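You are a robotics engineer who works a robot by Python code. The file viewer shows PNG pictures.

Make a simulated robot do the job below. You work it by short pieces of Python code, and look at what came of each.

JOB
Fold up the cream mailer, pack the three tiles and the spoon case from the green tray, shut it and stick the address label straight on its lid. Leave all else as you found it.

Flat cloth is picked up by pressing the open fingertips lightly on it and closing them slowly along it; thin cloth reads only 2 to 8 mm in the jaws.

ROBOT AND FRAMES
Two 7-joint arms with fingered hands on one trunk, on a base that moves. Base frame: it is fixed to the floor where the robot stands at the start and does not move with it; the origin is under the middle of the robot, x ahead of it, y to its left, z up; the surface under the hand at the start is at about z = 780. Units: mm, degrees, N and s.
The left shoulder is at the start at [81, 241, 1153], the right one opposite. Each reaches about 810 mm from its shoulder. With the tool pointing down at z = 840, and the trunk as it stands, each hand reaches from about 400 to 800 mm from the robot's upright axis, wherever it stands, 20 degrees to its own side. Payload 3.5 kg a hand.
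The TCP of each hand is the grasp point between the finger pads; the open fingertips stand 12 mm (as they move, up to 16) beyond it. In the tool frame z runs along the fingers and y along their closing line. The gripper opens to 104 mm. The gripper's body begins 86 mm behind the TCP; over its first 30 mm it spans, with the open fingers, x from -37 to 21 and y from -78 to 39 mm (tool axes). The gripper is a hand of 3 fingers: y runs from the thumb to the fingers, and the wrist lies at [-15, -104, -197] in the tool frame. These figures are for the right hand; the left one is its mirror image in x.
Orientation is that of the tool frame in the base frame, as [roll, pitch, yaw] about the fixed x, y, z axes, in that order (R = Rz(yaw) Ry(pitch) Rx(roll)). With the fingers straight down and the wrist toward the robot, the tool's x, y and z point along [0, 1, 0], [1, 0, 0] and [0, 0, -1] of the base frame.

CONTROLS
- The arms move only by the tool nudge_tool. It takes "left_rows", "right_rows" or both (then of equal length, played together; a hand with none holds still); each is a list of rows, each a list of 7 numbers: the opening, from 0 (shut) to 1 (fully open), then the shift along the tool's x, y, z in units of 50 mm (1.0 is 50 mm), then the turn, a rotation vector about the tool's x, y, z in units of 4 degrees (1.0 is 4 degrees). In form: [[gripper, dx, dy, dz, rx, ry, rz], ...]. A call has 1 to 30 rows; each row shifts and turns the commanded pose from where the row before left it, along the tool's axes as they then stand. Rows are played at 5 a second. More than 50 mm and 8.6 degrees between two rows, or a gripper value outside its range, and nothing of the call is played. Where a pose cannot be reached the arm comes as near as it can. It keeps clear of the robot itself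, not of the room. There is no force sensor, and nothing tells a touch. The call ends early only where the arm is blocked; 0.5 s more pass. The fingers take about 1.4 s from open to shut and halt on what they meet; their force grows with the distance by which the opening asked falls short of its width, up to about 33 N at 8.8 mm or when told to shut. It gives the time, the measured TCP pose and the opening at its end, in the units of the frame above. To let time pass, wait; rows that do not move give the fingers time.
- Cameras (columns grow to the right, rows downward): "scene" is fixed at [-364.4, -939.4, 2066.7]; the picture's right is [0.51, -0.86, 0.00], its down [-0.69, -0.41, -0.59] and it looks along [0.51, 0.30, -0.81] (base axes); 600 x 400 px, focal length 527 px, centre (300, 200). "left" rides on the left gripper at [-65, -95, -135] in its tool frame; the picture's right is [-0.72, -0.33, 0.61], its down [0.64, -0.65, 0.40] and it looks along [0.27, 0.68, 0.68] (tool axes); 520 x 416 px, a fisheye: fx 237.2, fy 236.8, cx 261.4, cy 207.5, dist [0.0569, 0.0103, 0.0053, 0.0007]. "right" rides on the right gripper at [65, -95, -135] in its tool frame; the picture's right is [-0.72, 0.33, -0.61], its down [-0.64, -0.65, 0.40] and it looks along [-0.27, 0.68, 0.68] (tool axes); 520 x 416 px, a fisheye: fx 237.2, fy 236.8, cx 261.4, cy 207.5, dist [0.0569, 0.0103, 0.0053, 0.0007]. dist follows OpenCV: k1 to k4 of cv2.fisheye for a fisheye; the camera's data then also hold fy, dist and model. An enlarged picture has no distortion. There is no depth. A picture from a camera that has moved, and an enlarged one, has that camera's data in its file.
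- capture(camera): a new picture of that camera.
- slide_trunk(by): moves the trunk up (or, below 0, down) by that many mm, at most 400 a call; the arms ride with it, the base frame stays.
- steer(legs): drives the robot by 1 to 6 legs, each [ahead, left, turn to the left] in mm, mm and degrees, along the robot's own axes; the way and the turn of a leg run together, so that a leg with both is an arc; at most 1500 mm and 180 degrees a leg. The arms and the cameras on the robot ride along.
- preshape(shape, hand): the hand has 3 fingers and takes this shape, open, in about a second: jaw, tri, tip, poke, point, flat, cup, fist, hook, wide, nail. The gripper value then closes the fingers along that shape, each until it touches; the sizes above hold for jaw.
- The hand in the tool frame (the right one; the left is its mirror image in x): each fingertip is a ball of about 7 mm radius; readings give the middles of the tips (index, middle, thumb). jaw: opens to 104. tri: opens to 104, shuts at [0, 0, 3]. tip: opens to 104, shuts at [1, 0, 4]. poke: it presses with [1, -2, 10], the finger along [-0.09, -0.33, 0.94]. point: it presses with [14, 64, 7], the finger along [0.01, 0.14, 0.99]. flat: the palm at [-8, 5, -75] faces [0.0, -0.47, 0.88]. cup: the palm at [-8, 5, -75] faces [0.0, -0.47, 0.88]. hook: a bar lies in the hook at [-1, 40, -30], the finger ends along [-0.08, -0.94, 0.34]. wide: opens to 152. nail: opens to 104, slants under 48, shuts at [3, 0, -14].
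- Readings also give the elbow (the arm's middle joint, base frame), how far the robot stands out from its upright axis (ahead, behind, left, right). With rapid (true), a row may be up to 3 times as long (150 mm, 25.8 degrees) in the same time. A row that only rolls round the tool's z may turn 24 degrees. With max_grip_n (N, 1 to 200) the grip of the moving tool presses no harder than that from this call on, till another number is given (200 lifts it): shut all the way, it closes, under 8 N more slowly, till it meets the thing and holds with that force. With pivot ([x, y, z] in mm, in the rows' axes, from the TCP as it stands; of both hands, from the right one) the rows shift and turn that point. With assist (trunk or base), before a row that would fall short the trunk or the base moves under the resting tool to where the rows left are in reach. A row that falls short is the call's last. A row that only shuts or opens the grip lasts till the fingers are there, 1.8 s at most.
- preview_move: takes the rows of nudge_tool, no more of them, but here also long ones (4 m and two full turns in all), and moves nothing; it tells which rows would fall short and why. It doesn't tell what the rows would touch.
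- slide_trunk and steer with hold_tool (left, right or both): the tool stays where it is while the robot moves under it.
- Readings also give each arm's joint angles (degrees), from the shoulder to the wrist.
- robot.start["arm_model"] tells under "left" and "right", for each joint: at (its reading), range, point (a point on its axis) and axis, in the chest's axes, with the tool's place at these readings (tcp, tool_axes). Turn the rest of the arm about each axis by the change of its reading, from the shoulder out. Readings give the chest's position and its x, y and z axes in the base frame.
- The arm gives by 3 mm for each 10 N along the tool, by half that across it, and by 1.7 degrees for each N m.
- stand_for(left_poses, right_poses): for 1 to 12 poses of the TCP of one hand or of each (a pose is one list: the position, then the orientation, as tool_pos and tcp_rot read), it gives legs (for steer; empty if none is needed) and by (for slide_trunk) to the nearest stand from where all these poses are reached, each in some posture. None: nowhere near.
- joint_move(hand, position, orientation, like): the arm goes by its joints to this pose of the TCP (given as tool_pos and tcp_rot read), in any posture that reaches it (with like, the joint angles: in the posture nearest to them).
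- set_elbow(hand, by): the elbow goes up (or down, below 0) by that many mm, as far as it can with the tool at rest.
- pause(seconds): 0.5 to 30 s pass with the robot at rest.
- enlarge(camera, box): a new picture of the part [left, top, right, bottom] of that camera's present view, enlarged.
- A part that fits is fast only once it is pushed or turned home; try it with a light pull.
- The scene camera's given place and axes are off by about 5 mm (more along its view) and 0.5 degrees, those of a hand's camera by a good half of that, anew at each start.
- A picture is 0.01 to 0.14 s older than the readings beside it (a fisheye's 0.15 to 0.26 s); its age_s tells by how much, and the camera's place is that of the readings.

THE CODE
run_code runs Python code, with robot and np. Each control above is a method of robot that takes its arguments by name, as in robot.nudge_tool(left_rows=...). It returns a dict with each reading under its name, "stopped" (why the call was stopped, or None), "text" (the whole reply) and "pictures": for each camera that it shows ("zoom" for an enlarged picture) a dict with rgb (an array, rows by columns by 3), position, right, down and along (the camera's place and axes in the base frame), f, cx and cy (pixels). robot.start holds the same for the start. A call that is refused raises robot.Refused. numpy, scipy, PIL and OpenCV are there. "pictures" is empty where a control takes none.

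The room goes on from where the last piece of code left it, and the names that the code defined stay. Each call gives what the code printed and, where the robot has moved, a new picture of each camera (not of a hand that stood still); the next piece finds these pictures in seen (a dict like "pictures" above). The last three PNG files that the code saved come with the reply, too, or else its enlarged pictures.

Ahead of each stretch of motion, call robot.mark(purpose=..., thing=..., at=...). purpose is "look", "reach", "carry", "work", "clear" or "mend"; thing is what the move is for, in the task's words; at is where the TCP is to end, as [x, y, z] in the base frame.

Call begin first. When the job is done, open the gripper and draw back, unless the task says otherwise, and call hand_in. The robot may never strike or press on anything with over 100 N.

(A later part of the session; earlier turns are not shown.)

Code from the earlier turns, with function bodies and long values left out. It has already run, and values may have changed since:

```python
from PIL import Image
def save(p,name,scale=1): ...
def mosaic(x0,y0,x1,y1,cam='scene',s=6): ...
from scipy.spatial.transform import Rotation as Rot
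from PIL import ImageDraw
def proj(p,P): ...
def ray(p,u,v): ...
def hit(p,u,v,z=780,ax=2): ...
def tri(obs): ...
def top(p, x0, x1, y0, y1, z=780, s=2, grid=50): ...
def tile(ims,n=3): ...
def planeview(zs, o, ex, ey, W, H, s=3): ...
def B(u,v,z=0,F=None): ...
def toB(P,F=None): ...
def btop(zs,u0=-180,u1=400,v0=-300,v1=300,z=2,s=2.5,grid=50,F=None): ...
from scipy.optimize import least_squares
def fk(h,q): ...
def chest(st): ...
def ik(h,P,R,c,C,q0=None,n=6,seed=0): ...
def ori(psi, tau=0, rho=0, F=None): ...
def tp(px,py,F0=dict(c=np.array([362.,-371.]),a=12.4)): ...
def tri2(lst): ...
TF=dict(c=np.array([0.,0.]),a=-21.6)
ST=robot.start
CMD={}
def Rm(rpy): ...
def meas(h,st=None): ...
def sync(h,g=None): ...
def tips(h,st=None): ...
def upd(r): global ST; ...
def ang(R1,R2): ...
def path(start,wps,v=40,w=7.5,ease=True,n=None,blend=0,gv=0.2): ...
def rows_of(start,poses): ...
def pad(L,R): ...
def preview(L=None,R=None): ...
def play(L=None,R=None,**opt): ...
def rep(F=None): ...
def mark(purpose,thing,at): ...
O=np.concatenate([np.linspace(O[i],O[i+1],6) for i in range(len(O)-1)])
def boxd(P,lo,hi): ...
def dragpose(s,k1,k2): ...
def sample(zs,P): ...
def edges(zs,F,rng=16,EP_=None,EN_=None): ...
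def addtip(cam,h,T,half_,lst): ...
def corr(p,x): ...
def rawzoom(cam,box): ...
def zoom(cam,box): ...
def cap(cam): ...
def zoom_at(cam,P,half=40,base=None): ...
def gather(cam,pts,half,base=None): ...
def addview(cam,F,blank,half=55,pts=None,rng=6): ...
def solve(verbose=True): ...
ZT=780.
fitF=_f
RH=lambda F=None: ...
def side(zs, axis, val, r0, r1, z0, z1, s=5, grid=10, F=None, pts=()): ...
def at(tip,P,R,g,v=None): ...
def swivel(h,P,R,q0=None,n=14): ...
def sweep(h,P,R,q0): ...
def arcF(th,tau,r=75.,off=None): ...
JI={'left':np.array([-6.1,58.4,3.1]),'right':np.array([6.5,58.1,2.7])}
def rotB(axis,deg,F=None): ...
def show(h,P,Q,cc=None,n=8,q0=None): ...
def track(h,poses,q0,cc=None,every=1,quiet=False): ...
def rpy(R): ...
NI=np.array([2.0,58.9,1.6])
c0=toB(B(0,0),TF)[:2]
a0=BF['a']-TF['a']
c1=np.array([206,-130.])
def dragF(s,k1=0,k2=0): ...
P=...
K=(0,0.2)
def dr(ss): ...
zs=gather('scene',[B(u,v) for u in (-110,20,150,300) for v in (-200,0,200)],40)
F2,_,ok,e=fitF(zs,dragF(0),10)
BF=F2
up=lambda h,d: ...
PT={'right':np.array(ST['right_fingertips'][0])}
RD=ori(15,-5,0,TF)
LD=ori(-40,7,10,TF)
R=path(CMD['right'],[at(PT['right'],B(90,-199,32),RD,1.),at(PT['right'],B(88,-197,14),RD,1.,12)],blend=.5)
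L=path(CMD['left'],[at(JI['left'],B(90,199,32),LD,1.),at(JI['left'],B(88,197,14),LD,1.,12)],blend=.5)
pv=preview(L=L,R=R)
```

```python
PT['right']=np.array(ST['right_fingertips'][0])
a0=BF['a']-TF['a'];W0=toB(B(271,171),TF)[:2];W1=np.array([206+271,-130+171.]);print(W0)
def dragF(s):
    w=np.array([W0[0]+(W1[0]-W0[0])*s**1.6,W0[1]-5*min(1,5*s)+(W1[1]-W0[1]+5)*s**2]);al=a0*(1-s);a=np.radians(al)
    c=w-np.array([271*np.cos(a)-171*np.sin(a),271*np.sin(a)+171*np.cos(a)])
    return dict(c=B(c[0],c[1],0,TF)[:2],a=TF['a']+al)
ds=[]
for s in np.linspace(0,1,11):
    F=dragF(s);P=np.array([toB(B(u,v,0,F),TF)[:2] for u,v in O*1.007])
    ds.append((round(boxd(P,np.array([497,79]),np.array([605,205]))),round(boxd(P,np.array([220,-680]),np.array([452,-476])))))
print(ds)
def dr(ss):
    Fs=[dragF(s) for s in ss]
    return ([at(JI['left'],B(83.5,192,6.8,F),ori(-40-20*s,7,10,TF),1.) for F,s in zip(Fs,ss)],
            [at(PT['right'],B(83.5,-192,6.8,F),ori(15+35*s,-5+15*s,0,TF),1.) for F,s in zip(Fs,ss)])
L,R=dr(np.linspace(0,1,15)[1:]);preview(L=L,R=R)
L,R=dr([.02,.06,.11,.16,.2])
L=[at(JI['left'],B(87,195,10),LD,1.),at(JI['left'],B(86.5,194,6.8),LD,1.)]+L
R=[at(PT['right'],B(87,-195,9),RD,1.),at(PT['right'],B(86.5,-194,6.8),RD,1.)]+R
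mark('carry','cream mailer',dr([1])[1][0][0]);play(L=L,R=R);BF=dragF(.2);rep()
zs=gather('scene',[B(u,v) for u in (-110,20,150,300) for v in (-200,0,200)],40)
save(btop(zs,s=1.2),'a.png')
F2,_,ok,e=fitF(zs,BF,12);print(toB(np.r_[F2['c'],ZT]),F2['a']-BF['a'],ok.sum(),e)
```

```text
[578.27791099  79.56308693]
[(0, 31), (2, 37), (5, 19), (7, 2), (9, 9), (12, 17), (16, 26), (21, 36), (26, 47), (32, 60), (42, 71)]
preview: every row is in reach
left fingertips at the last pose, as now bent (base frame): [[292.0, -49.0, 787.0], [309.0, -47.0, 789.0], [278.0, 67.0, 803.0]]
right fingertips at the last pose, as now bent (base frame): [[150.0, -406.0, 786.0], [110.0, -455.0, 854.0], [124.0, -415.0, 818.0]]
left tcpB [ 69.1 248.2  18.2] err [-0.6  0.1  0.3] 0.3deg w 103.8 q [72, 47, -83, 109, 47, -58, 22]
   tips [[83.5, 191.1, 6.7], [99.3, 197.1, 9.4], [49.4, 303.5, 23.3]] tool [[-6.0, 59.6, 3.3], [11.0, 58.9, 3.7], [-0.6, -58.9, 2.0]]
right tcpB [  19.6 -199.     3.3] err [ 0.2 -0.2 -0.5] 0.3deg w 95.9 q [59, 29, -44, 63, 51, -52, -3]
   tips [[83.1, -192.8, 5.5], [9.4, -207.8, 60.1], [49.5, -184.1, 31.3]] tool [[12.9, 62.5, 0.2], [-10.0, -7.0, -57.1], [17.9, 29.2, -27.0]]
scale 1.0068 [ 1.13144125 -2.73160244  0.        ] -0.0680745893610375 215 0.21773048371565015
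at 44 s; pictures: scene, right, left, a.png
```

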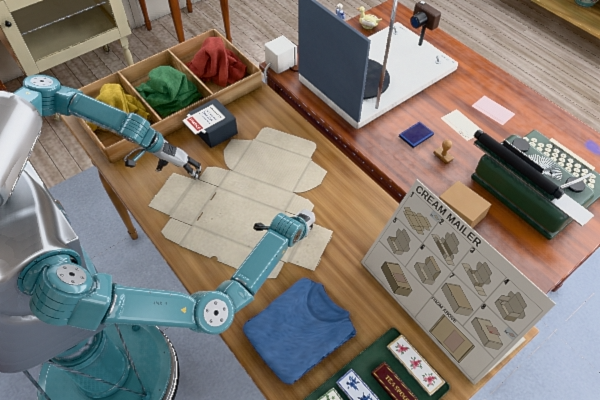

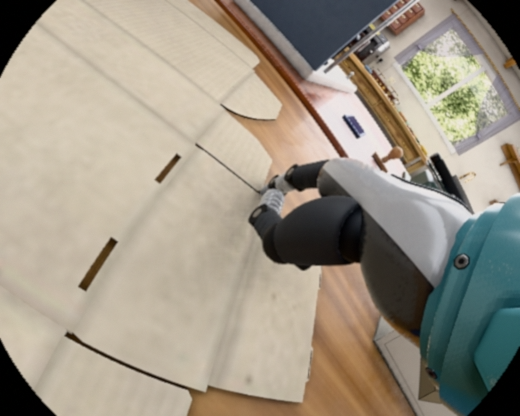

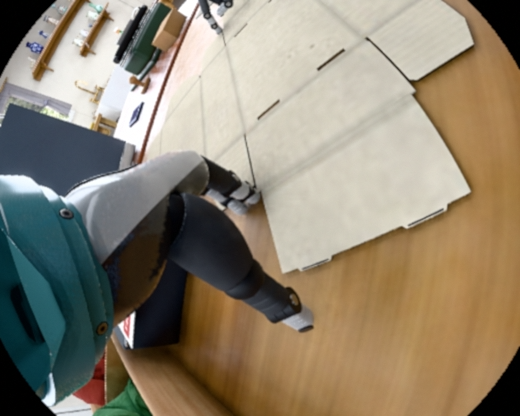

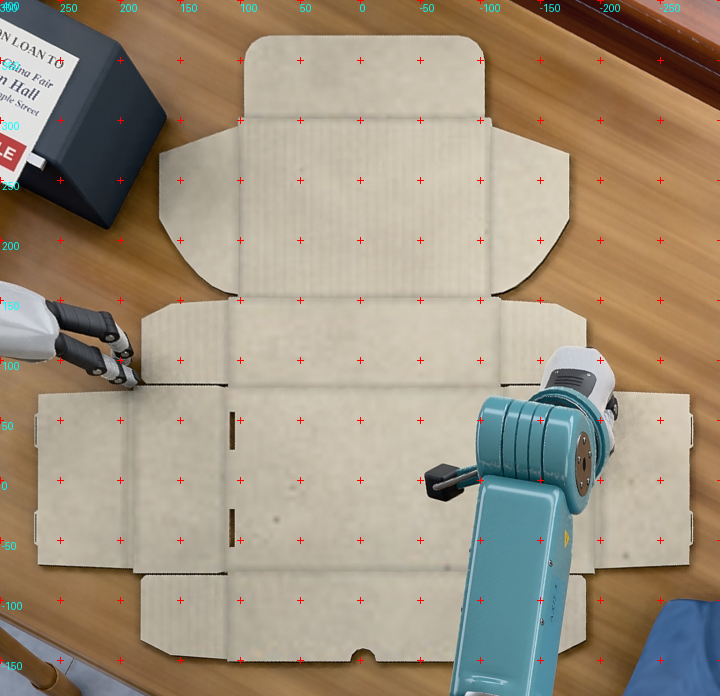

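```python
ss=.2+.8*np.cumsum([.4,.8]+[1]*11+[.8,.55,.3]);ss=.2+.8*(ss-.2)/(ss[-1]-.2)
L,R=dr(ss);play(L=L,R=R);BF=dragF(1);rep()
zs=gather('scene',[B(u,v) for u in (-110,20,150,300) for v in (-200,0,200)],40)
F2,_,ok,e=fitF(zs,BF,12);print(toB(np.r_[F2['c'],ZT]),F2['a']-BF['a'],ok.sum(),e);BF=F2
save(btop(zs,s=1.5),'a.png')
```

```text
left tcpB [ 57.9 242.6  18.7] err [-0.5 -1.4  0.8] 0.6deg w 100.8 q [68, 70, -86, 126, 55, -45, 1]
   tips [[82.8, 190.5, 9.2], [99.0, 198.7, 10.3], [27.2, 292.7, 23.1]] tool [[-6.2, 58.1, 2.1], [11.9, 59.4, 4.1], [-0.6, -58.9, 2.0]]
right tcpB [  52.1 -247.9   16.5] err [-1.7  0.5 -0.5] 0.2deg w 95.9 q [36, 63, -45, 122, 62, -63, -2]
   tips [[81.7, -191.7, 6.4], [61.5, -252.1, 74.0], [59.8, -210.8, 38.1]] tool [[13.4, 62.9, -0.6], [-10.0, -7.0, -57.1], [17.9, 29.2, -27.0]]
scale 1.0333 [-1.38749934 -6.55584288  0.        ] 0.07943734783814449 52 0.7669915514094262
at 47 s; pictures: scene, right, left, a.png
```

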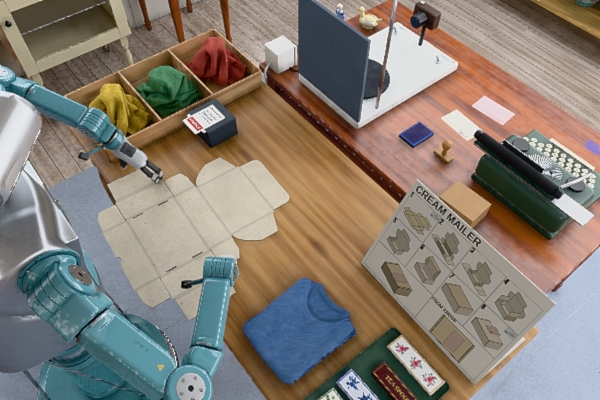

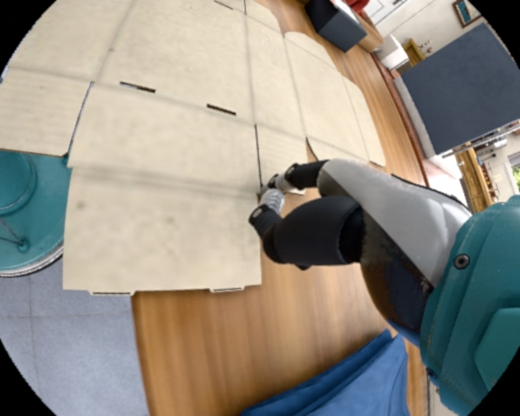

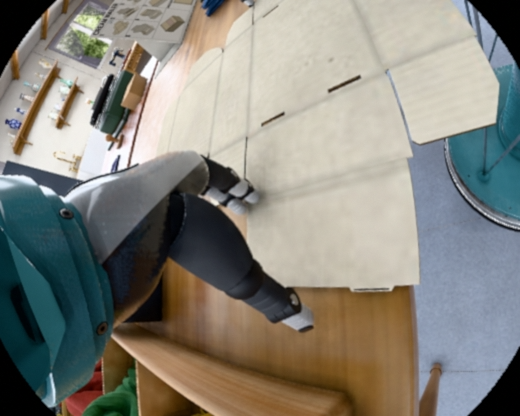

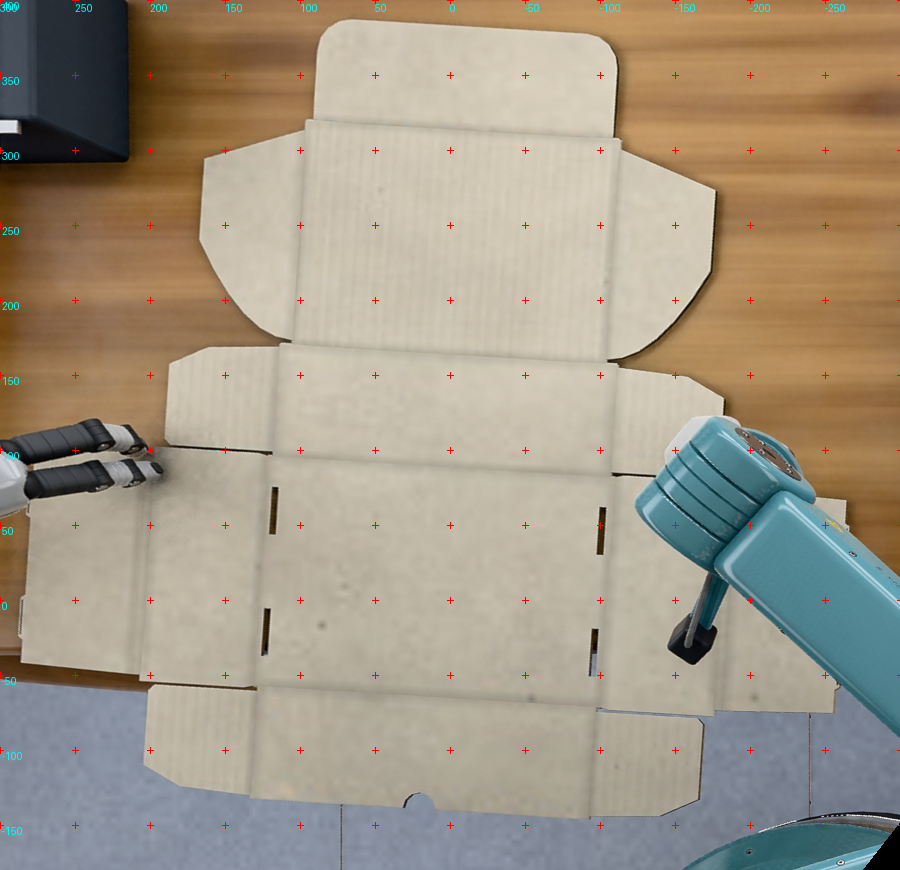

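```python
GF=dragF(1)
F2,_,ok,e=fitF(zs,dict(c=B(12,12,0,GF)[:2],a=GF['a']-3.8),8);print(toB(np.r_[F2['c'],ZT],GF),F2['a']-GF['a'],ok.sum(),e);BF=F2
LD=ori(-50,9,14,TF)
p0=B(88,195,0);print(toB(p0,GF))
hk=lambda P,v:at(JI['left'],P,LD,1.,v)
L=path(CMD['left'],[hk(B(72,190,17),12),hk(B(89,196,15),14),hk(B(88,195,5.8),5),hk(B(83,192,5.8),5),hk(B(82,194,5.8,GF),8)],ease=False)
mark('mend','cream mailer',L[-1][0]);play(L=L);rep(GF)
zs=gather('scene',[B(u,v) for u in (-110,20,150,300) for v in (-200,0,200)],40)
F2,_,ok,e=fitF(zs,GF,14);print(toB(np.r_[F2['c'],ZT],GF),F2['a']-GF['a'],ok.sum(),e);BF=F2
save(btop(zs,s=1.5),'a.png')
```

```text
scale 1.0085 [11.76730457  3.72496925  0.        ] -3.4557493223824842 159 0.36975695918933993
[111.36142992 193.06595846   0.        ]
left tcpB [ 48.1 239.8  19.5] err [0.6 0.  0.4] 0.1deg w 101.6 q [67, 68, -87, 132, 38, -57, 22]
   tips [[83.7, 193.7, 5.1], [95.8, 203.9, 9.5], [8.7, 283.0, 26.3]] tool [[-5.9, 59.5, 4.2], [10.5, 59.4, 3.8], [-0.6, -58.9, 2.0]]
right tcpB [  52.7 -247.6   16.6] err [-1.1  0.8 -0.4] 0.2deg w 95.9 q [36, 63, -44, 122, 63, -63, -2]
   tips [[82.6, -191.2, 5.9], [62.1, -251.8, 74.1], [60.3, -210.5, 38.2]] tool [[13.2, 63.4, -0.1], [-10.0, -7.0, -57.1], [17.9, 29.2, -27.0]]
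scale 1.0065 [1.67138246 0.98771355 0.        ] -0.4393906062708268 147 0.37044682185614874
at 50 s; pictures: scene, left, a.png
```

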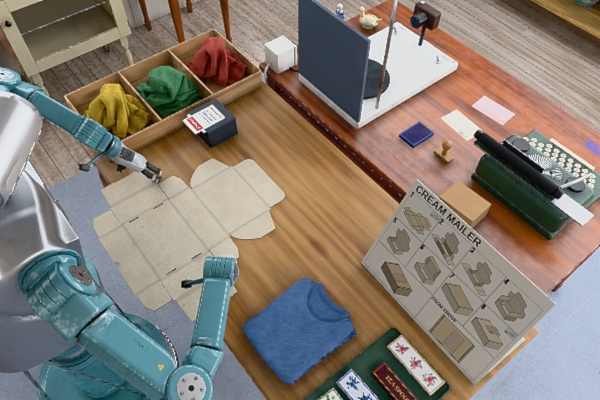

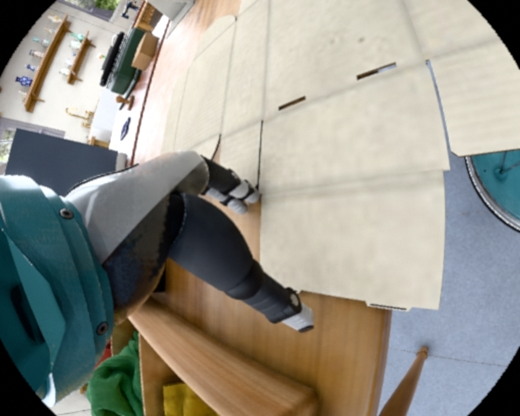

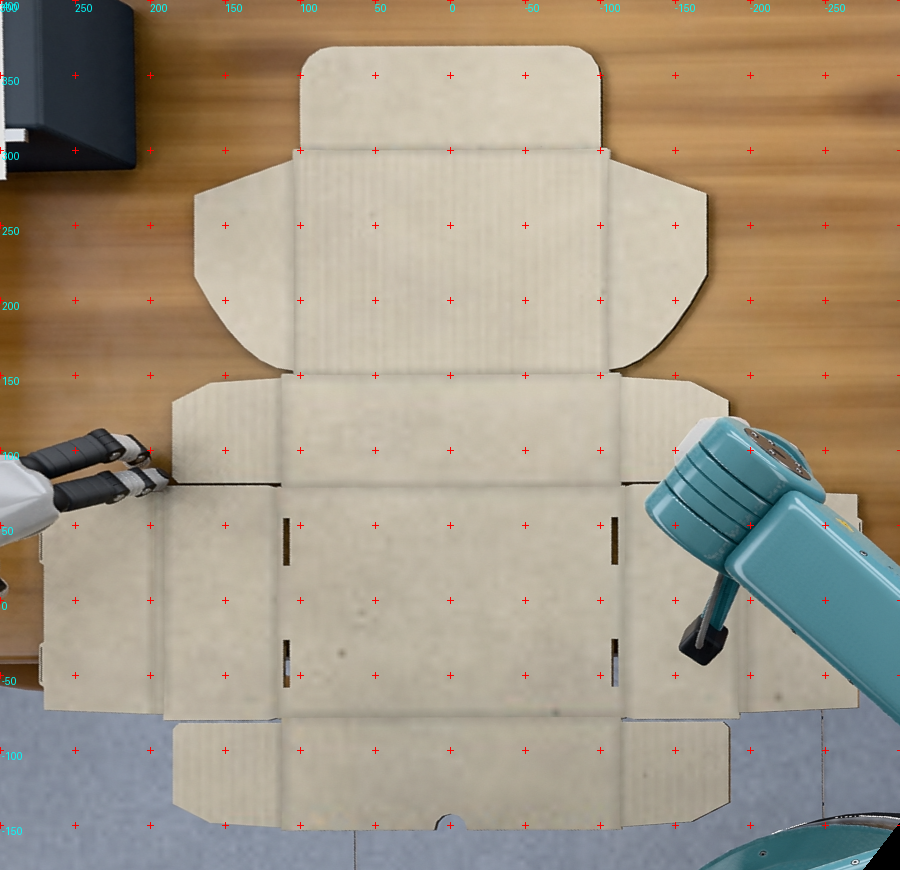

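```python
c,C=chest(ST);cb=(c+B(-90,0,0,TF)-B(0,0,0,TF),C)
JT={'left':np.array([0.1,-59.2,2.0]),'right':np.array([-0.1,-59.8,2.2])}
JF={'left':np.array([2.4,58.6,3.6]),'right':np.array([-2.5,58.7,3.0])}
def cgrip(th,roll,r=105,v=-118,psi=-100,tau=62,g=1.):
    t=np.radians(th);return at(JF['right'],B(77+r*np.cos(t)+8*np.sin(t),v,1+r*np.sin(t)-8*np.cos(t)),rotB('v',-roll)@ori(psi,tau),g)
st=(B(-40,-248,45),CMD['right'][1],1.)
pp=path(st,[(B(60,-230,110),ori(-30,20),1.),cgrip(9,5,v=-185),cgrip(9,5)]+[cgrip(t,t*.65) for t in range(20,121,20)])
print(len(pp));q,w=track('right',pp,ST['right_joint angles'],cb,every=4)
print('front');pp=path(pp[-1],[cgrip(100,70,v=-230),at(JT['right'],B(-170,-150,40),ori(30,-30),1.),at(JT['right'],B(-140,-70,-8),ori(30,-30),1.),at(JT['right'],B(-85,-70,62),ori(30,-30),1.),at(JT['right'],B(-50,-70,58),ori(30,-30),1.)])
q,w=track('right',pp,q,cb,every=4)
print('left');pp=path((B(-42,240,45),CMD['left'][1],1.),[(B(-30,50,12),ori(-20,0),.6),(B(-30,50,12),ori(-20,-8),.6)])
q,w=track('left',pp,ST['left_joint angles'],cb,every=3)
```

```text
35
0 [39, 64, -43, 125, 64, -68, 3] 0.0 [ -64. -632.  251.]
4 [45, 56, -42, 123, 55, -83, 33] 0.0 [ -29. -607.  232.]
8 [53, 45, -42, 115, 48, -101, 58] 0.0 [  16. -569.  222.]
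12 [58, 35, -40, 102, 46, -111, 78] 0.0 [  52. -528.  218.]
16 [57, 28, -31, 86, 48, -105, 93] 0.0 [  62. -496.  203.]
20 [55, 21, -23, 73, 50, -97, 108] 0.0 [  67. -466.  190.]
24 [52, 13, -23, 78, 45, -90, 123] 0.0 [  61. -427.  168.]
28 [29, 21, -21, 119, 31, -76, 126] 0.0 [ -38. -470.  111.]
32 [-5, 23, -20, 134, 4, -36, 120] 0.0 [-203. -480.   93.]
34 [-15, 21, -19, 130, -3, -16, 116] 0.0 [-251. -468.  101.]
front
0 [-14, 24, -17, 130, 0, -17, 118] 0.0 [-245. -486.  106.]
4 [-14, 48, -7, 131, 14, -18, 124] 0.0 [-212. -592.  173.]
8 [-18, 53, -10, 136, 0, -19, 110] 0.0 [-216. -610.  196.]
12 [-19, 58, -17, 144, -14, -27, 94] 0.0 [-210. -622.  212.]
16 [-13, 60, -35, 144, -37, -31, 82] 22.5 [-197. -623.  210.]
20 [10, 40, -62, 137, -34, -53, 56] 0.0 [-143. -545.  124.]
24 [30, 37, -57, 136, -8, -60, 48] 0.0 [ -54. -532.  137.]
left
0 [69, 66, -85, 134, 41, -61, 26] 0.0 [-31. 376. 298.]
3 [63, 47, -82, 130, 28, -74, 52] 0.0 [ 24. 312. 237.]
6 [56, 34, -83, 126, 11, -79, 69] 0.0 [ 35. 255. 189.]
7 [55, 34, -84, 127, 7, -78, 70] 0.0 [ 29. 259. 185.]
at 50 s; pictures: none, as the robot has not moved
```

```python
mark('clear','cream mailer',CMD['right'][0]+[0,0,45])
play(L=up('left',45),R=up('right',45))
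upd(robot.preshape(shape='jaw',hand='right'))
mark('reach','cream mailer back wall',B(150,-190,60))
upd(robot.steer(legs=[[-118,0,0]]));sync('left');sync('right')
print(toB(np.r_[ST['robot x, y, heading'][:2],780]),ST['robot x, y, heading'])
HP=B(-30,50,0)
L=path(CMD['left'],[(B(-30,50,45),ori(-20,0),.6),(B(-30,50,22),ori(-20,0),.6,12)],blend=.5)
R=path(CMD['right'],[(B(40,-240,100),ori(-30,20),1.),cgrip(12,5,v=-195)],blend=1.5)
pv=preview(L=L,R=R)
if 'every row' in pv['text']: play(L=L,R=R);rep()
```

```text
[-471.11462175   -3.21641788    0.        ] [-292.3, -22.6, -20.9]
preview: every row is in reach
left fingertips at the last pose, as now bent (base frame): [[173.0, -182.0, 799.0], [186.0, -172.0, 798.0], [90.0, -100.0, 800.0]]
right fingertips at the last pose, as now bent (base frame): [[247.0, -450.0, 796.0], [233.0, -440.0, 794.0], [262.0, -398.0, 901.0]]
left tcpB [-31.8  48.6  22.2] err [-1.8 -1.4  0.2] 0.2deg w 63.6 q [62, 31, -81, 120, 23, -79, 65]
   tips [[2.1, 30.6, 17.7], [7.8, 46.2, 19.1], [-68.1, 61.8, 19.1]] tool [[-5.3, 38.0, 4.4], [11.3, 38.0, 3.1], [-0.1, -38.6, 3.2]]
right tcpB [ 183.3 -171.6   69.8] err [-0.2 -0.7  1.2] 0.1deg w 94.7 q [62, 21, -28, 58, 57, -88, 112]
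   tips [[190.2, -197.2, 17.1], [173.0, -192.8, 15.2], [183.6, -143.0, 121.3]] tool [[6.7, 58.5, 3.0], [-11.1, 58.3, 4.3], [-0.2, -58.9, 1.5]]
at 60 s; pictures: scene, right, left
```

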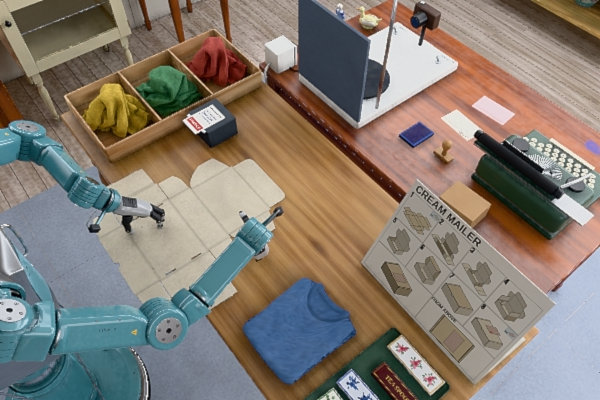

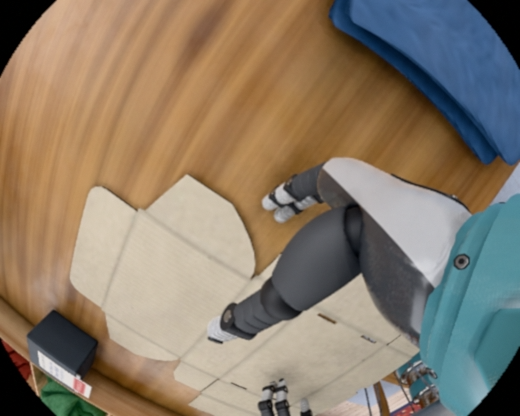

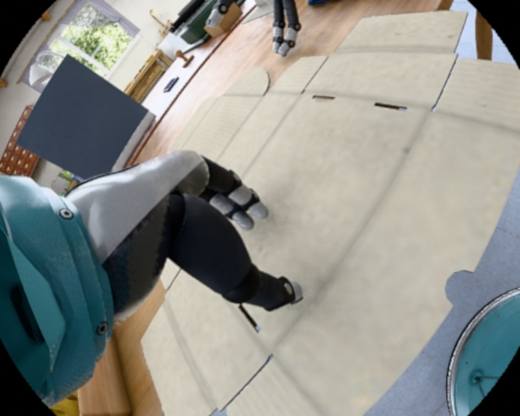

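```python
def about(pose,P0,Q): return (P0+Q@(pose[0]-P0),Q@pose[1])+tuple(pose[2:])
H0=(B(-28,51,11),ori(-20,0),.6)
rock=lambda d:about(H0,B(-39,0,0),rotB('v',-d))
L=[(B(-28,51,17),H0[1],.6),(B(-28,51,13),H0[1],.6),H0]+[rock(d) for d in (2,4.5,7,9)]
mark('work','cream mailer',L[-1][0]);play(L=L);rep()
# wireframe model
k=1.007
def hingeT(p,ax,deg):
    T=np.eye(4);Q=Rot.from_rotvec(np.array(ax,float)*np.radians(deg)).as_matrix();p=np.array(p,float);T[:3,:3]=Q;T[:3,3]=p-Q@p;return T
def model(**A):
    g=lambda n:A.get(n,0.);out={};ZH=A.get('zh',2.)
    T0=hingeT((-39,0,0),(0,-1,0),g('tilt'))
    def add(n,T,poly): out[n]=(np.array([[u*k,v*k,ZH,1] for u,v in poly])@T.T)[:,:3]
    H=lambda u,v,ax,d:hingeT((u*k,v*k,ZH),ax,d)
    add('floor',T0,[(-76.5,-115),(76.5,-115),(76.5,115),(-76.5,115)])
    Tf=T0@H(-76.5,0,(0,1,0),g('front'));add('front',Tf,[(-76.5,-112.8),(-150.9,-112.8),(-150.9,112.8),(-76.5,112.8)])
    Tb=T0@H(76.5,0,(0,-1,0),g('back'));add('back',Tb,[(76.5,-112.8),(150.5,-112.8),(150.5,112.8),(76.5,112.8)])
    Tl=Tb@H(150.5,0,(0,-1,0),g('lid'));add('lid',Tl,[(150.5,-104.5),(298.5,-104.5),(298.5,104.5),(150.5,104.5)])
    add('tuck',Tl@H(298.5,0,(0,-1,0),g('tuck')),[(298.5,-99.5),(346,-99.5),(361,-93),(367,-78),(367,78),(361,93),(346,99.5),(298.5,99.5)])
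    for s,n in ((1,'L'),(-1,'R')):
        ear=[(79,112.8),(79,181),(82.5,184.5),(133,184.5),(146,160),(148.6,112.8)]
        add('ef'+n,Tf@H(0,s*112.8,(s,0,0),g('ef'+n)),[(-u,s*v) for u,v in ear]);add('eb'+n,Tb@H(0,s*112.8,(s,0,0),g('eb'+n)),[(u,s*v) for u,v in ear])
        add('w'+n,Tl@H(0,s*104.5,(s,0,0),g('w'+n)),[(u,s*v) for u,v in [(152.5,104.5),(154,115),(159,125),(168,136),(192,155),(216,169.8),(269,169.8),(291.5,104.5)]])
        Ts=T0@H(0,s*115,(s,0,0),g('s'+n));add('s'+n,Ts,[(-77.5,s*115),(-77.5,s*190.5),(77.5,s*190.5),(77.5,s*115)])
        Ti=Ts@H(0,s*190.5,(s,0,0),g('i'+n)/2)@H(0,s*196.5,(s,0,0),g('i'+n)/2);add('i'+n,Ti,[(-73.6,s*196.5),(-71.3,s*269.8),(71.3,s*269.8),(73.6,s*196.5)])
    return out
def Bv(X,F=None): return np.array([B(*x,F) for x in np.atleast_2d(X)])
def over(p,M,only=None,scale=1,col=(255,0,0)):
    im=Image.fromarray(np.asarray(p['rgb']))
    if scale!=1: im=im.resize((int(im.width*scale),int(im.height*scale)),Image.BICUBIC)
    d=ImageDraw.Draw(im)
    for n,X in M.items():
        if only and n not in only: continue
        X=Bv(X)
        for a,b in zip(X,np.roll(X,-1,0)):
            S=np.linspace(a,b,10);ok=(S-p['position'])@p['along']>5
            if ok.sum()>1: d.line([tuple(x) for x in (proj(p,S[ok])+.5)*scale-.5],fill=col)
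    return np.array(im)
M=model(tilt=9,back=-3)
save(tile([over(zoom_at('right',B(200,-100,15),110),M,scale=1.5),over(zoom_at('scene',B(100,0,15),80),M,scale=1.5)],2),'a.png')
```

```text
left tcpB [-31.8  48.5  16.2] err [-2.  -2.5  3.6] 0.2deg w 62.1 q [58, 32, -84, 122, 8, -78, 68]
   tips [[2.1, 28.2, 18.5], [7.7, 46.0, 19.3], [-67.8, 62.8, 7.1]] tool [[-7.4, 38.8, 3.0], [11.3, 38.0, 3.1], [0.7, -39.6, 3.4]]
right tcpB [ 183.  -171.6   69.7] err [-0.5 -0.7  1.1] 0.1deg w 94.7 q [62, 21, -28, 58, 57, -88, 112]
   tips [[190.0, -197.2, 17.0], [172.8, -192.9, 15.1], [183.2, -143.0, 121.2]] tool [[6.7, 58.5, 3.0], [-11.1, 58.3, 4.3], [-0.2, -58.9, 1.5]]
at 62 s; pictures: scene, left, a.png
```

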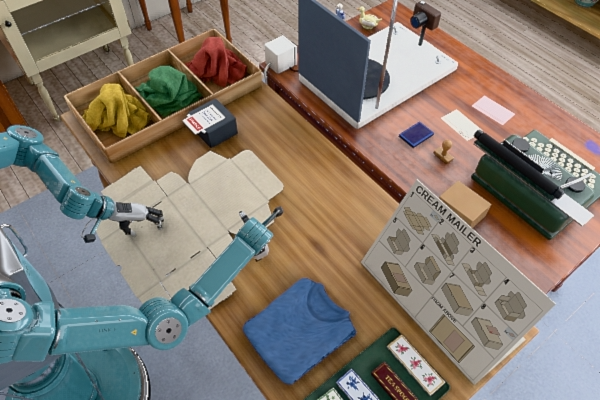

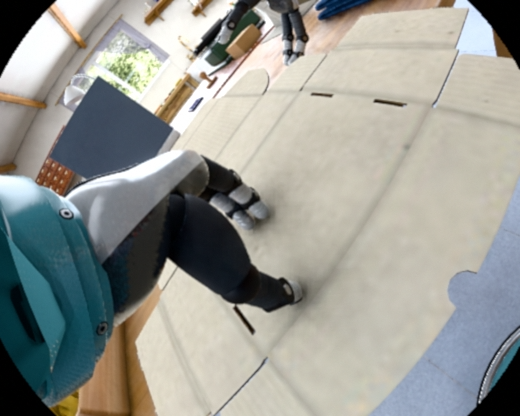

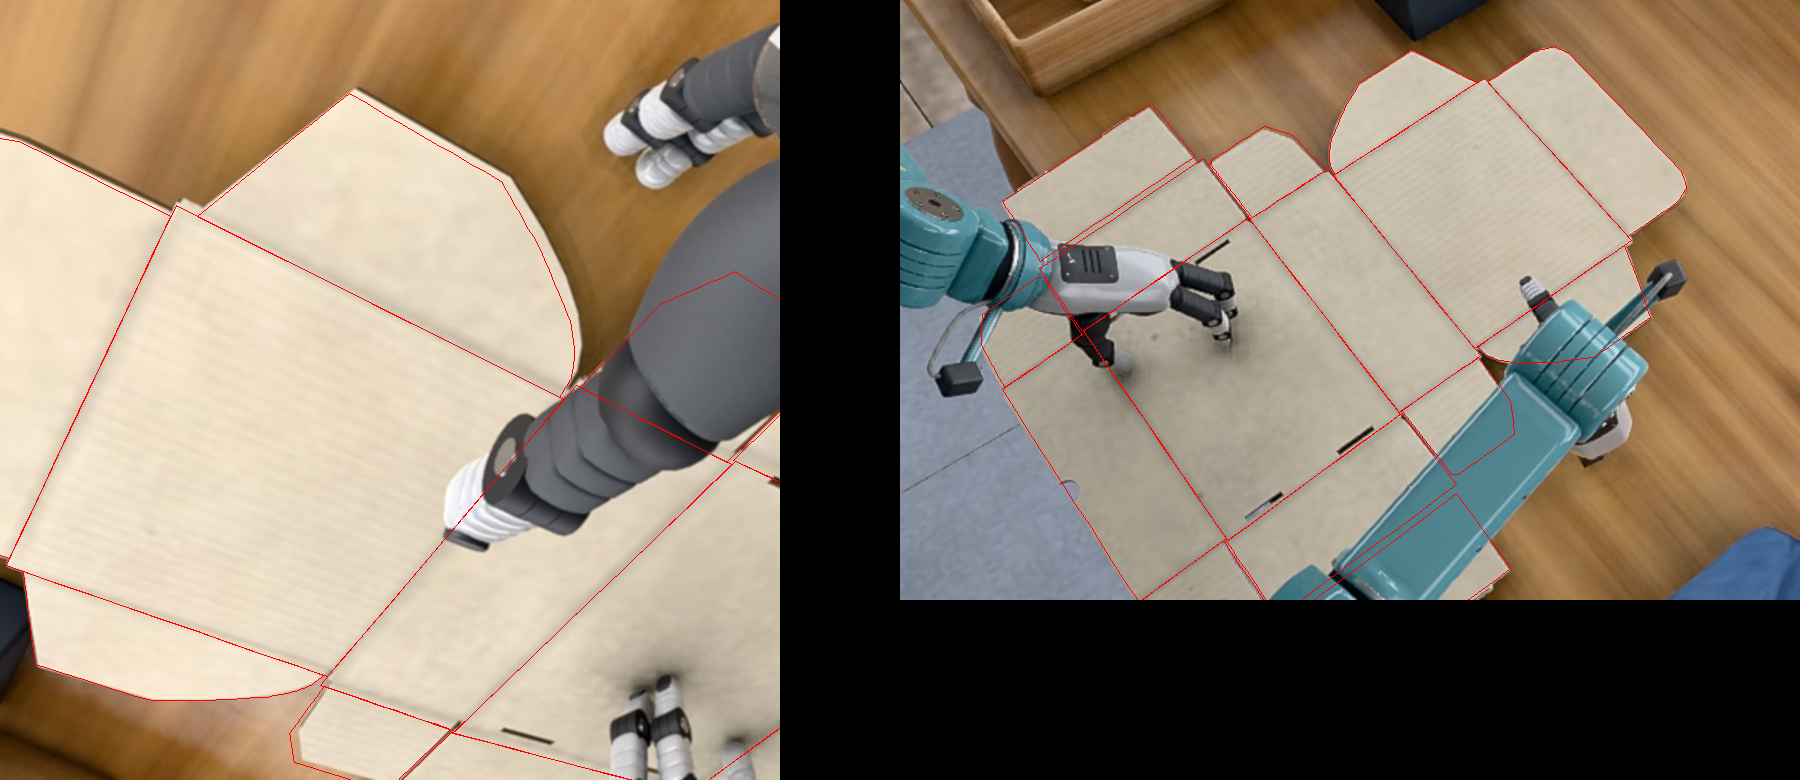

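```python
HH=(B(-26,51,10.5),ori(-20,3),.6)
c0_=cgrip(11,5,v=-195);c1_=cgrip(11,5,v=-116)
R=path(CMD['right'],[cgrip(11,5,v=-180),c1_],v=20)
L=[CMD['left']]*len(R)+[rock(6),rock(3),HH]
R+= [c1_,cgrip(12,6,v=-116),cgrip(14,8,v=-116)]+[cgrip(t,t*.62,v=-116) for t in (18,25,33,41,49,56,60)]
mark('work','cream mailer back wall',cgrip(110,70)[0]);play(L=L,R=R);rep()
M=model(back=62)
save(tile([over(zoom_at('left',B(100,0,60),120),M,scale=1.5),over(zoom_at('scene',B(60,0,60),80),M,scale=1.5)],2),'a.png')
```

```text
left tcpB [-25.5  48.5  17.9] err [ 0.5 -2.5  7.4] 1.4deg w 60.6 q [63, 30, -81, 117, 26, -78, 64]
   tips [[7.3, 30.1, 12.3], [12.7, 46.5, 14.5], [-62.5, 62.0, 16.2]] tool [[-6.2, 37.2, 4.5], [11.1, 36.6, 2.4], [0.1, -39.4, 2.8]]
right tcpB [106.9 -93.2 134.8] err [-2.8 -1.3  0.4] 0.1deg w 94.8 q [39, 29, -30, 112, 37, -72, 134]
   tips [[137.2, -112.8, 98.1], [127.5, -115.1, 82.7], [79.7, -64.7, 178.6]] tool [[5.4, 50.9, 5.5], [-11.0, 59.0, 3.9], [-0.2, -58.9, 1.5]]
at 66 s; pictures: scene, right, left, a.png
```

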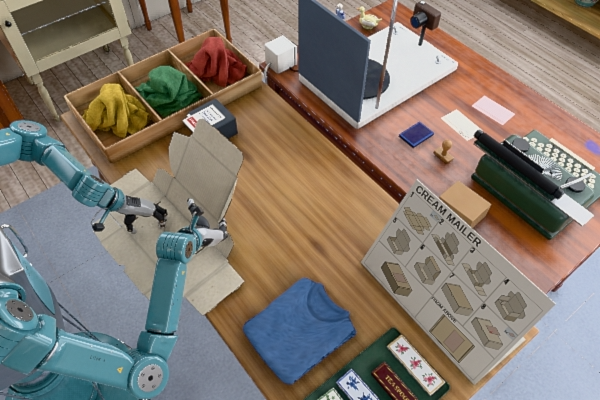

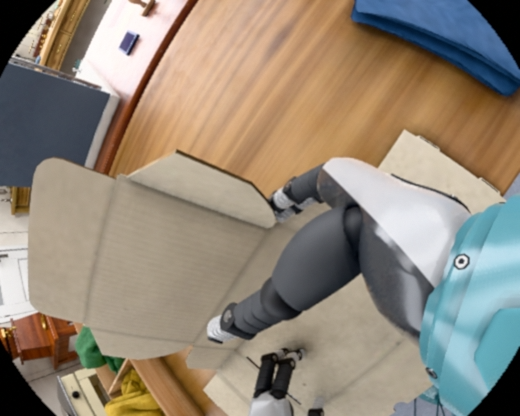

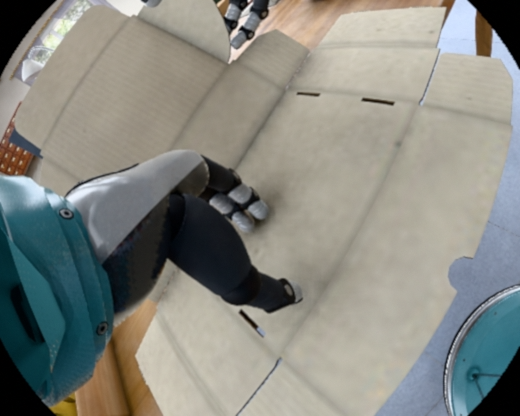

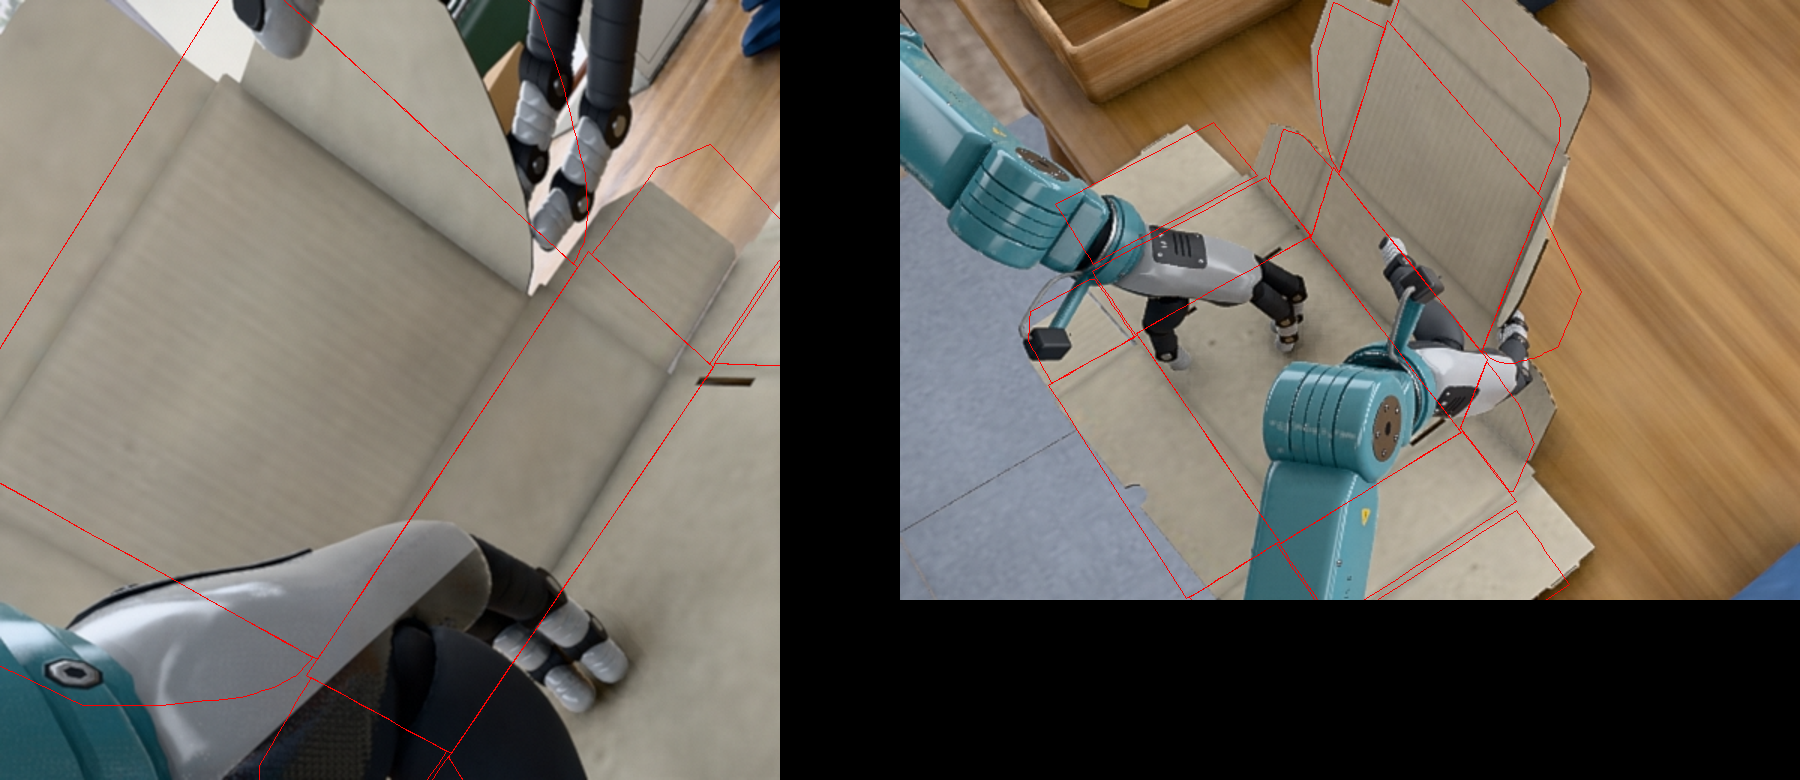

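```python
def fitM(obs,A,free,F=None,pose=True):
    F=F or BF
    def f(x):
        A2=dict(A);A2.update(zip(free,x[3:]));F2=dict(c=F['c']+x[:2],a=F['a']+x[2]);M=model(**A2);res=[]
        for p,n,i,uv in obs:
            X=B(*M[n][i],F2);res.append((proj(p,X)-uv)*((X-p['position'])@p['along'])/p['f'])
        return np.r_[np.concatenate(res),x[:3]*(0.001 if pose else 100)]
    s=least_squares(f,np.r_[0,0,0,[A.get(n,0.) for n in free]],loss='soft_l1',f_scale=1.5);x=s.x
    A2=dict(A);A2.update({n:round(float(v),1) for n,v in zip(free,x[3:])});F2=dict(c=F['c']+x[:2],a=F['a']+x[2])
    print('pose',toB(np.r_[F2['c'],ZT],F)[:2].round(1),x[2].round(1),A2,'res',np.linalg.norm(s.fun[:-3].reshape(-1,2),axis=1).round(1))
    return A2,F2
ps=zoom_at('scene',B(60,0,60),80);pl=zoom_at('left',B(100,0,60),120)
S=lambda x,y:np.array([x-900,y])/1.5;Lq=lambda x,y:np.array([x,y])/1.5
obs=[(ps,'iL',2,S(1188,125)),(ps,'iR',2,S(1595,547)),(ps,'sR',2,S(1533,469)),(ps,'lid',1,S(1567,156)),(ps,'wR',6,S(1548,240)),(ps,'wR',5,S(1522,293)),(ps,'ebR',3,S(1557,406)),(ps,'ebL',3,S(1272,125)),(ps,'lid',3,S(1338,165)),(ps,'floor',2,S(1298,228)),
(pl,'lid',1,Lq(222,75)),(pl,'lid',0,Lq(531,294)),(pl,'ebR',3,Lq(650,182)),(pl,'floor',1,Lq(672,372))]
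A,F2=fitM(obs,dict(back=55,wR=50,tilt=2),['tilt','back','lid','wR','ebR'])
BFprev=BF;BF=F2;M=model(**A)
save(tile([over(pl,M,scale=1.5),over(ps,M,scale=1.5)],2),'a.png');rep()
```

```text
pose [6.9 2.8] 5.3 {'back': 50.4, 'wR': 45.9, 'tilt': 3.1, 'lid': 3.2, 'ebR': 0.5} res [3.  1.5 1.5 2.8 0.4 4.7 1.  3.8 4.6 0.9 1.2 2.6 0.6 0.8]
left tcpB [-28.   48.5  17.9] err [ 0.3 -2.5  7.4] 1.4deg w 60.6 q [63, 30, -81, 117, 26, -78, 64]
   tips [[2.9, 27.1, 12.3], [9.8, 43.0, 14.5], [-63.7, 65.4, 16.2]] tool [[-6.2, 37.2, 4.5], [11.1, 36.6, 2.4], [0.1, -39.4, 2.8]]
right tcpB [  90.7 -104.8  134.8] err [-2.9 -1.   0.4] 0.1deg w 94.8 q [39, 29, -30, 112, 37, -72, 134]
   tips [[119.1, -127.1, 98.1], [109.2, -128.5, 82.7], [66.3, -73.9, 178.6]] tool [[5.4, 50.9, 5.5], [-11.0, 59.0, 3.9], [-0.2, -58.9, 1.5]]
at 68 s; pictures: a.png
```

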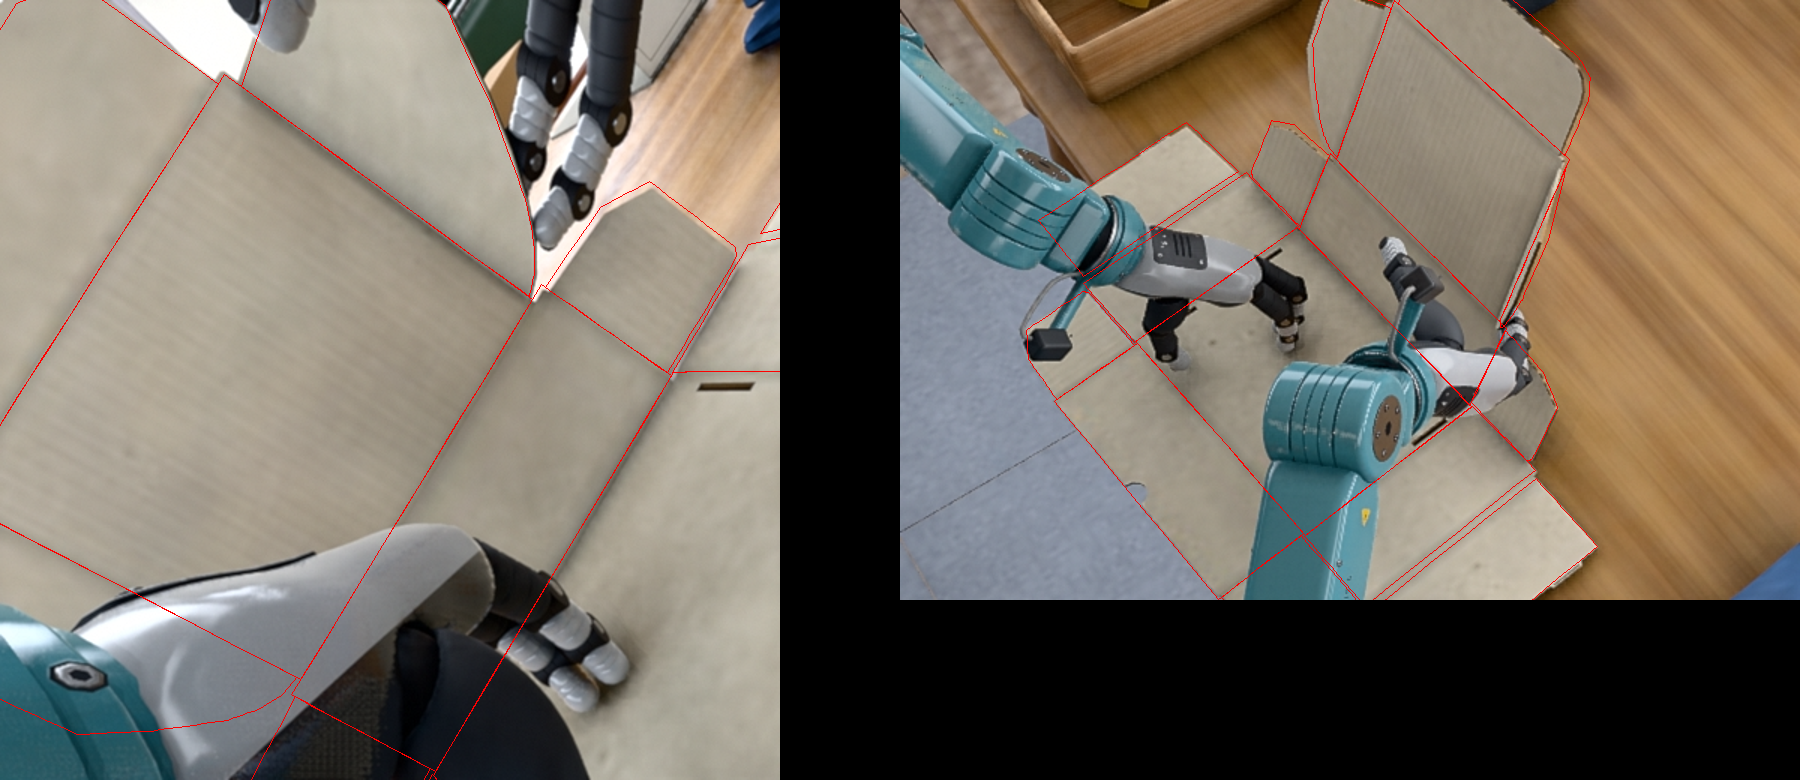

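```python
cg=lambda th,v=-82,r=102:cgrip(th,min(th*.68,72),r=r,v=v,psi=-93,tau=88)
for rho in (22,-22): print(rho,(ori(-90,0,rho)@np.array([0,0,-100.]))@(B(1,0)-B(0,0)))
LH=ori(-90,-0.7,22) if (ori(-90,0,22)@np.array([0,0,-100.]))@(B(1,0)-B(0,0))<0 else ori(-90,-0.7,-22)
print([(LH@t)[2].round(1) for t in np.array([[-6.1,58.4,3.1],[10.8,58.7,4.2],[0.1,-59.2,2.0]])])
def holdL(u,v,z,Q=None): 
    Q=LH if Q is None else Q
    return at((JI['left']+JT['left'])/2,B(u,v,z),Q,1.)
LH=ori(-90,0.3,22) if np.allclose(LH,ori(-90,-0.7,22)) else ori(-90,0.3,-22)
print([(LH@t)[2].round(1) for t in np.array([[-6.1,58.4,3.1],[10.8,58.7,4.2],[0.1,-59.2,2.0]])])
R=path(CMD['right'],[cgrip(35,25,v=-128,tau=66),cgrip(20,14,v=-124,psi=-96,tau=78),cg(20)],v=22,w=6,blend=.7)
L=[CMD['left']]*3+path(CMD['left'],[(CMD['left'][0]+[0,0,22],CMD['left'][1],.7,15),holdL(12,5,26),holdL(12,5,12)+(10,),holdL(12,5,3)+(5,)],blend=.5)
track('right',R+[cg(t) for t in range(30,125,10)],ST['right_joint angles'],every=4)
pv=preview(L=L,R=R+[cg(t) for t in range(30,125,10)])
mark('mend','cream mailer back wall',R[-1][0])
if 'every row' in pv['text']: play(L=L,R=R);rep()
M=model(back=30,wR=25);ps=zoom_at('scene',B(60,0,60),80);pr=zoom_at('right',B(150,-30,40),130)
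save(tile([over(pr,M,scale=1.5),over(ps,M,scale=1.5)],2),'a.png')
```

```text
22 -37.46065934159142
-22 37.46065934159142
[np.float64(-4.5), np.float64(0.8), np.float64(-2.5)]
[np.float64(-5.4), np.float64(-0.1), np.float64(-1.5)]
0 [41, 28, -31, 107, 40, -71, 131] 0.0 [ -19. -496.  150.]
4 [55, 20, -28, 70, 63, -74, 106] 0.0 [  40. -457.  187.]
8 [64, 10, -23, 39, 77, -78, 82] 0.0 [  73. -411.  216.]
12 [39, 20, -17, 86, 74, -66, 81] 0.0 [ -20. -464.  134.]
16 [15, 21, -10, 106, 81, -50, 53] 0.0 [-128. -472.   92.]
18 [7, 20, -7, 110, 84, -47, 43] 0.0 [-168. -471.   86.]
preview: every row is in reach
left fingertips at the last pose, as now bent (base frame): [[150.0, -232.0, 780.0], [165.0, -237.0, 786.0], [178.0, -159.0, 784.0]]
right fingertips at the last pose, as now bent (base frame): [[155.0, -281.0, 885.0], [159.0, -283.0, 865.0], [54.0, -251.0, 912.0]]
left tcpB [11.   1.5 11.1] err [-2.9 -3.1  4.6] 1.1deg w 97.7 q [79, 29, -97, 103, 48, -38, -4]
   tips [[7.6, -56.9, 7.0], [22.4, -58.3, 12.3], [12.2, 61.8, 9.6]] tool [[-4.9, 58.4, 3.3], [10.8, 59.8, 4.0], [0.8, -60.3, 1.0]]
right tcpB [164.  -83.9  87. ] err [-0.2 -0.8  0.9] 0.0deg w 96.7 q [63, 11, -24, 41, 78, -77, 83]
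   tips [[182.6, -82.2, 35.1], [167.3, -81.5, 27.0], [150.1, -80.3, 144.2]] tool [[5.8, 54.7, 3.9], [-11.0, 59.0, 3.9], [-0.2, -58.9, 1.5]]
at 75 s; pictures: scene, right, left, a.png
```

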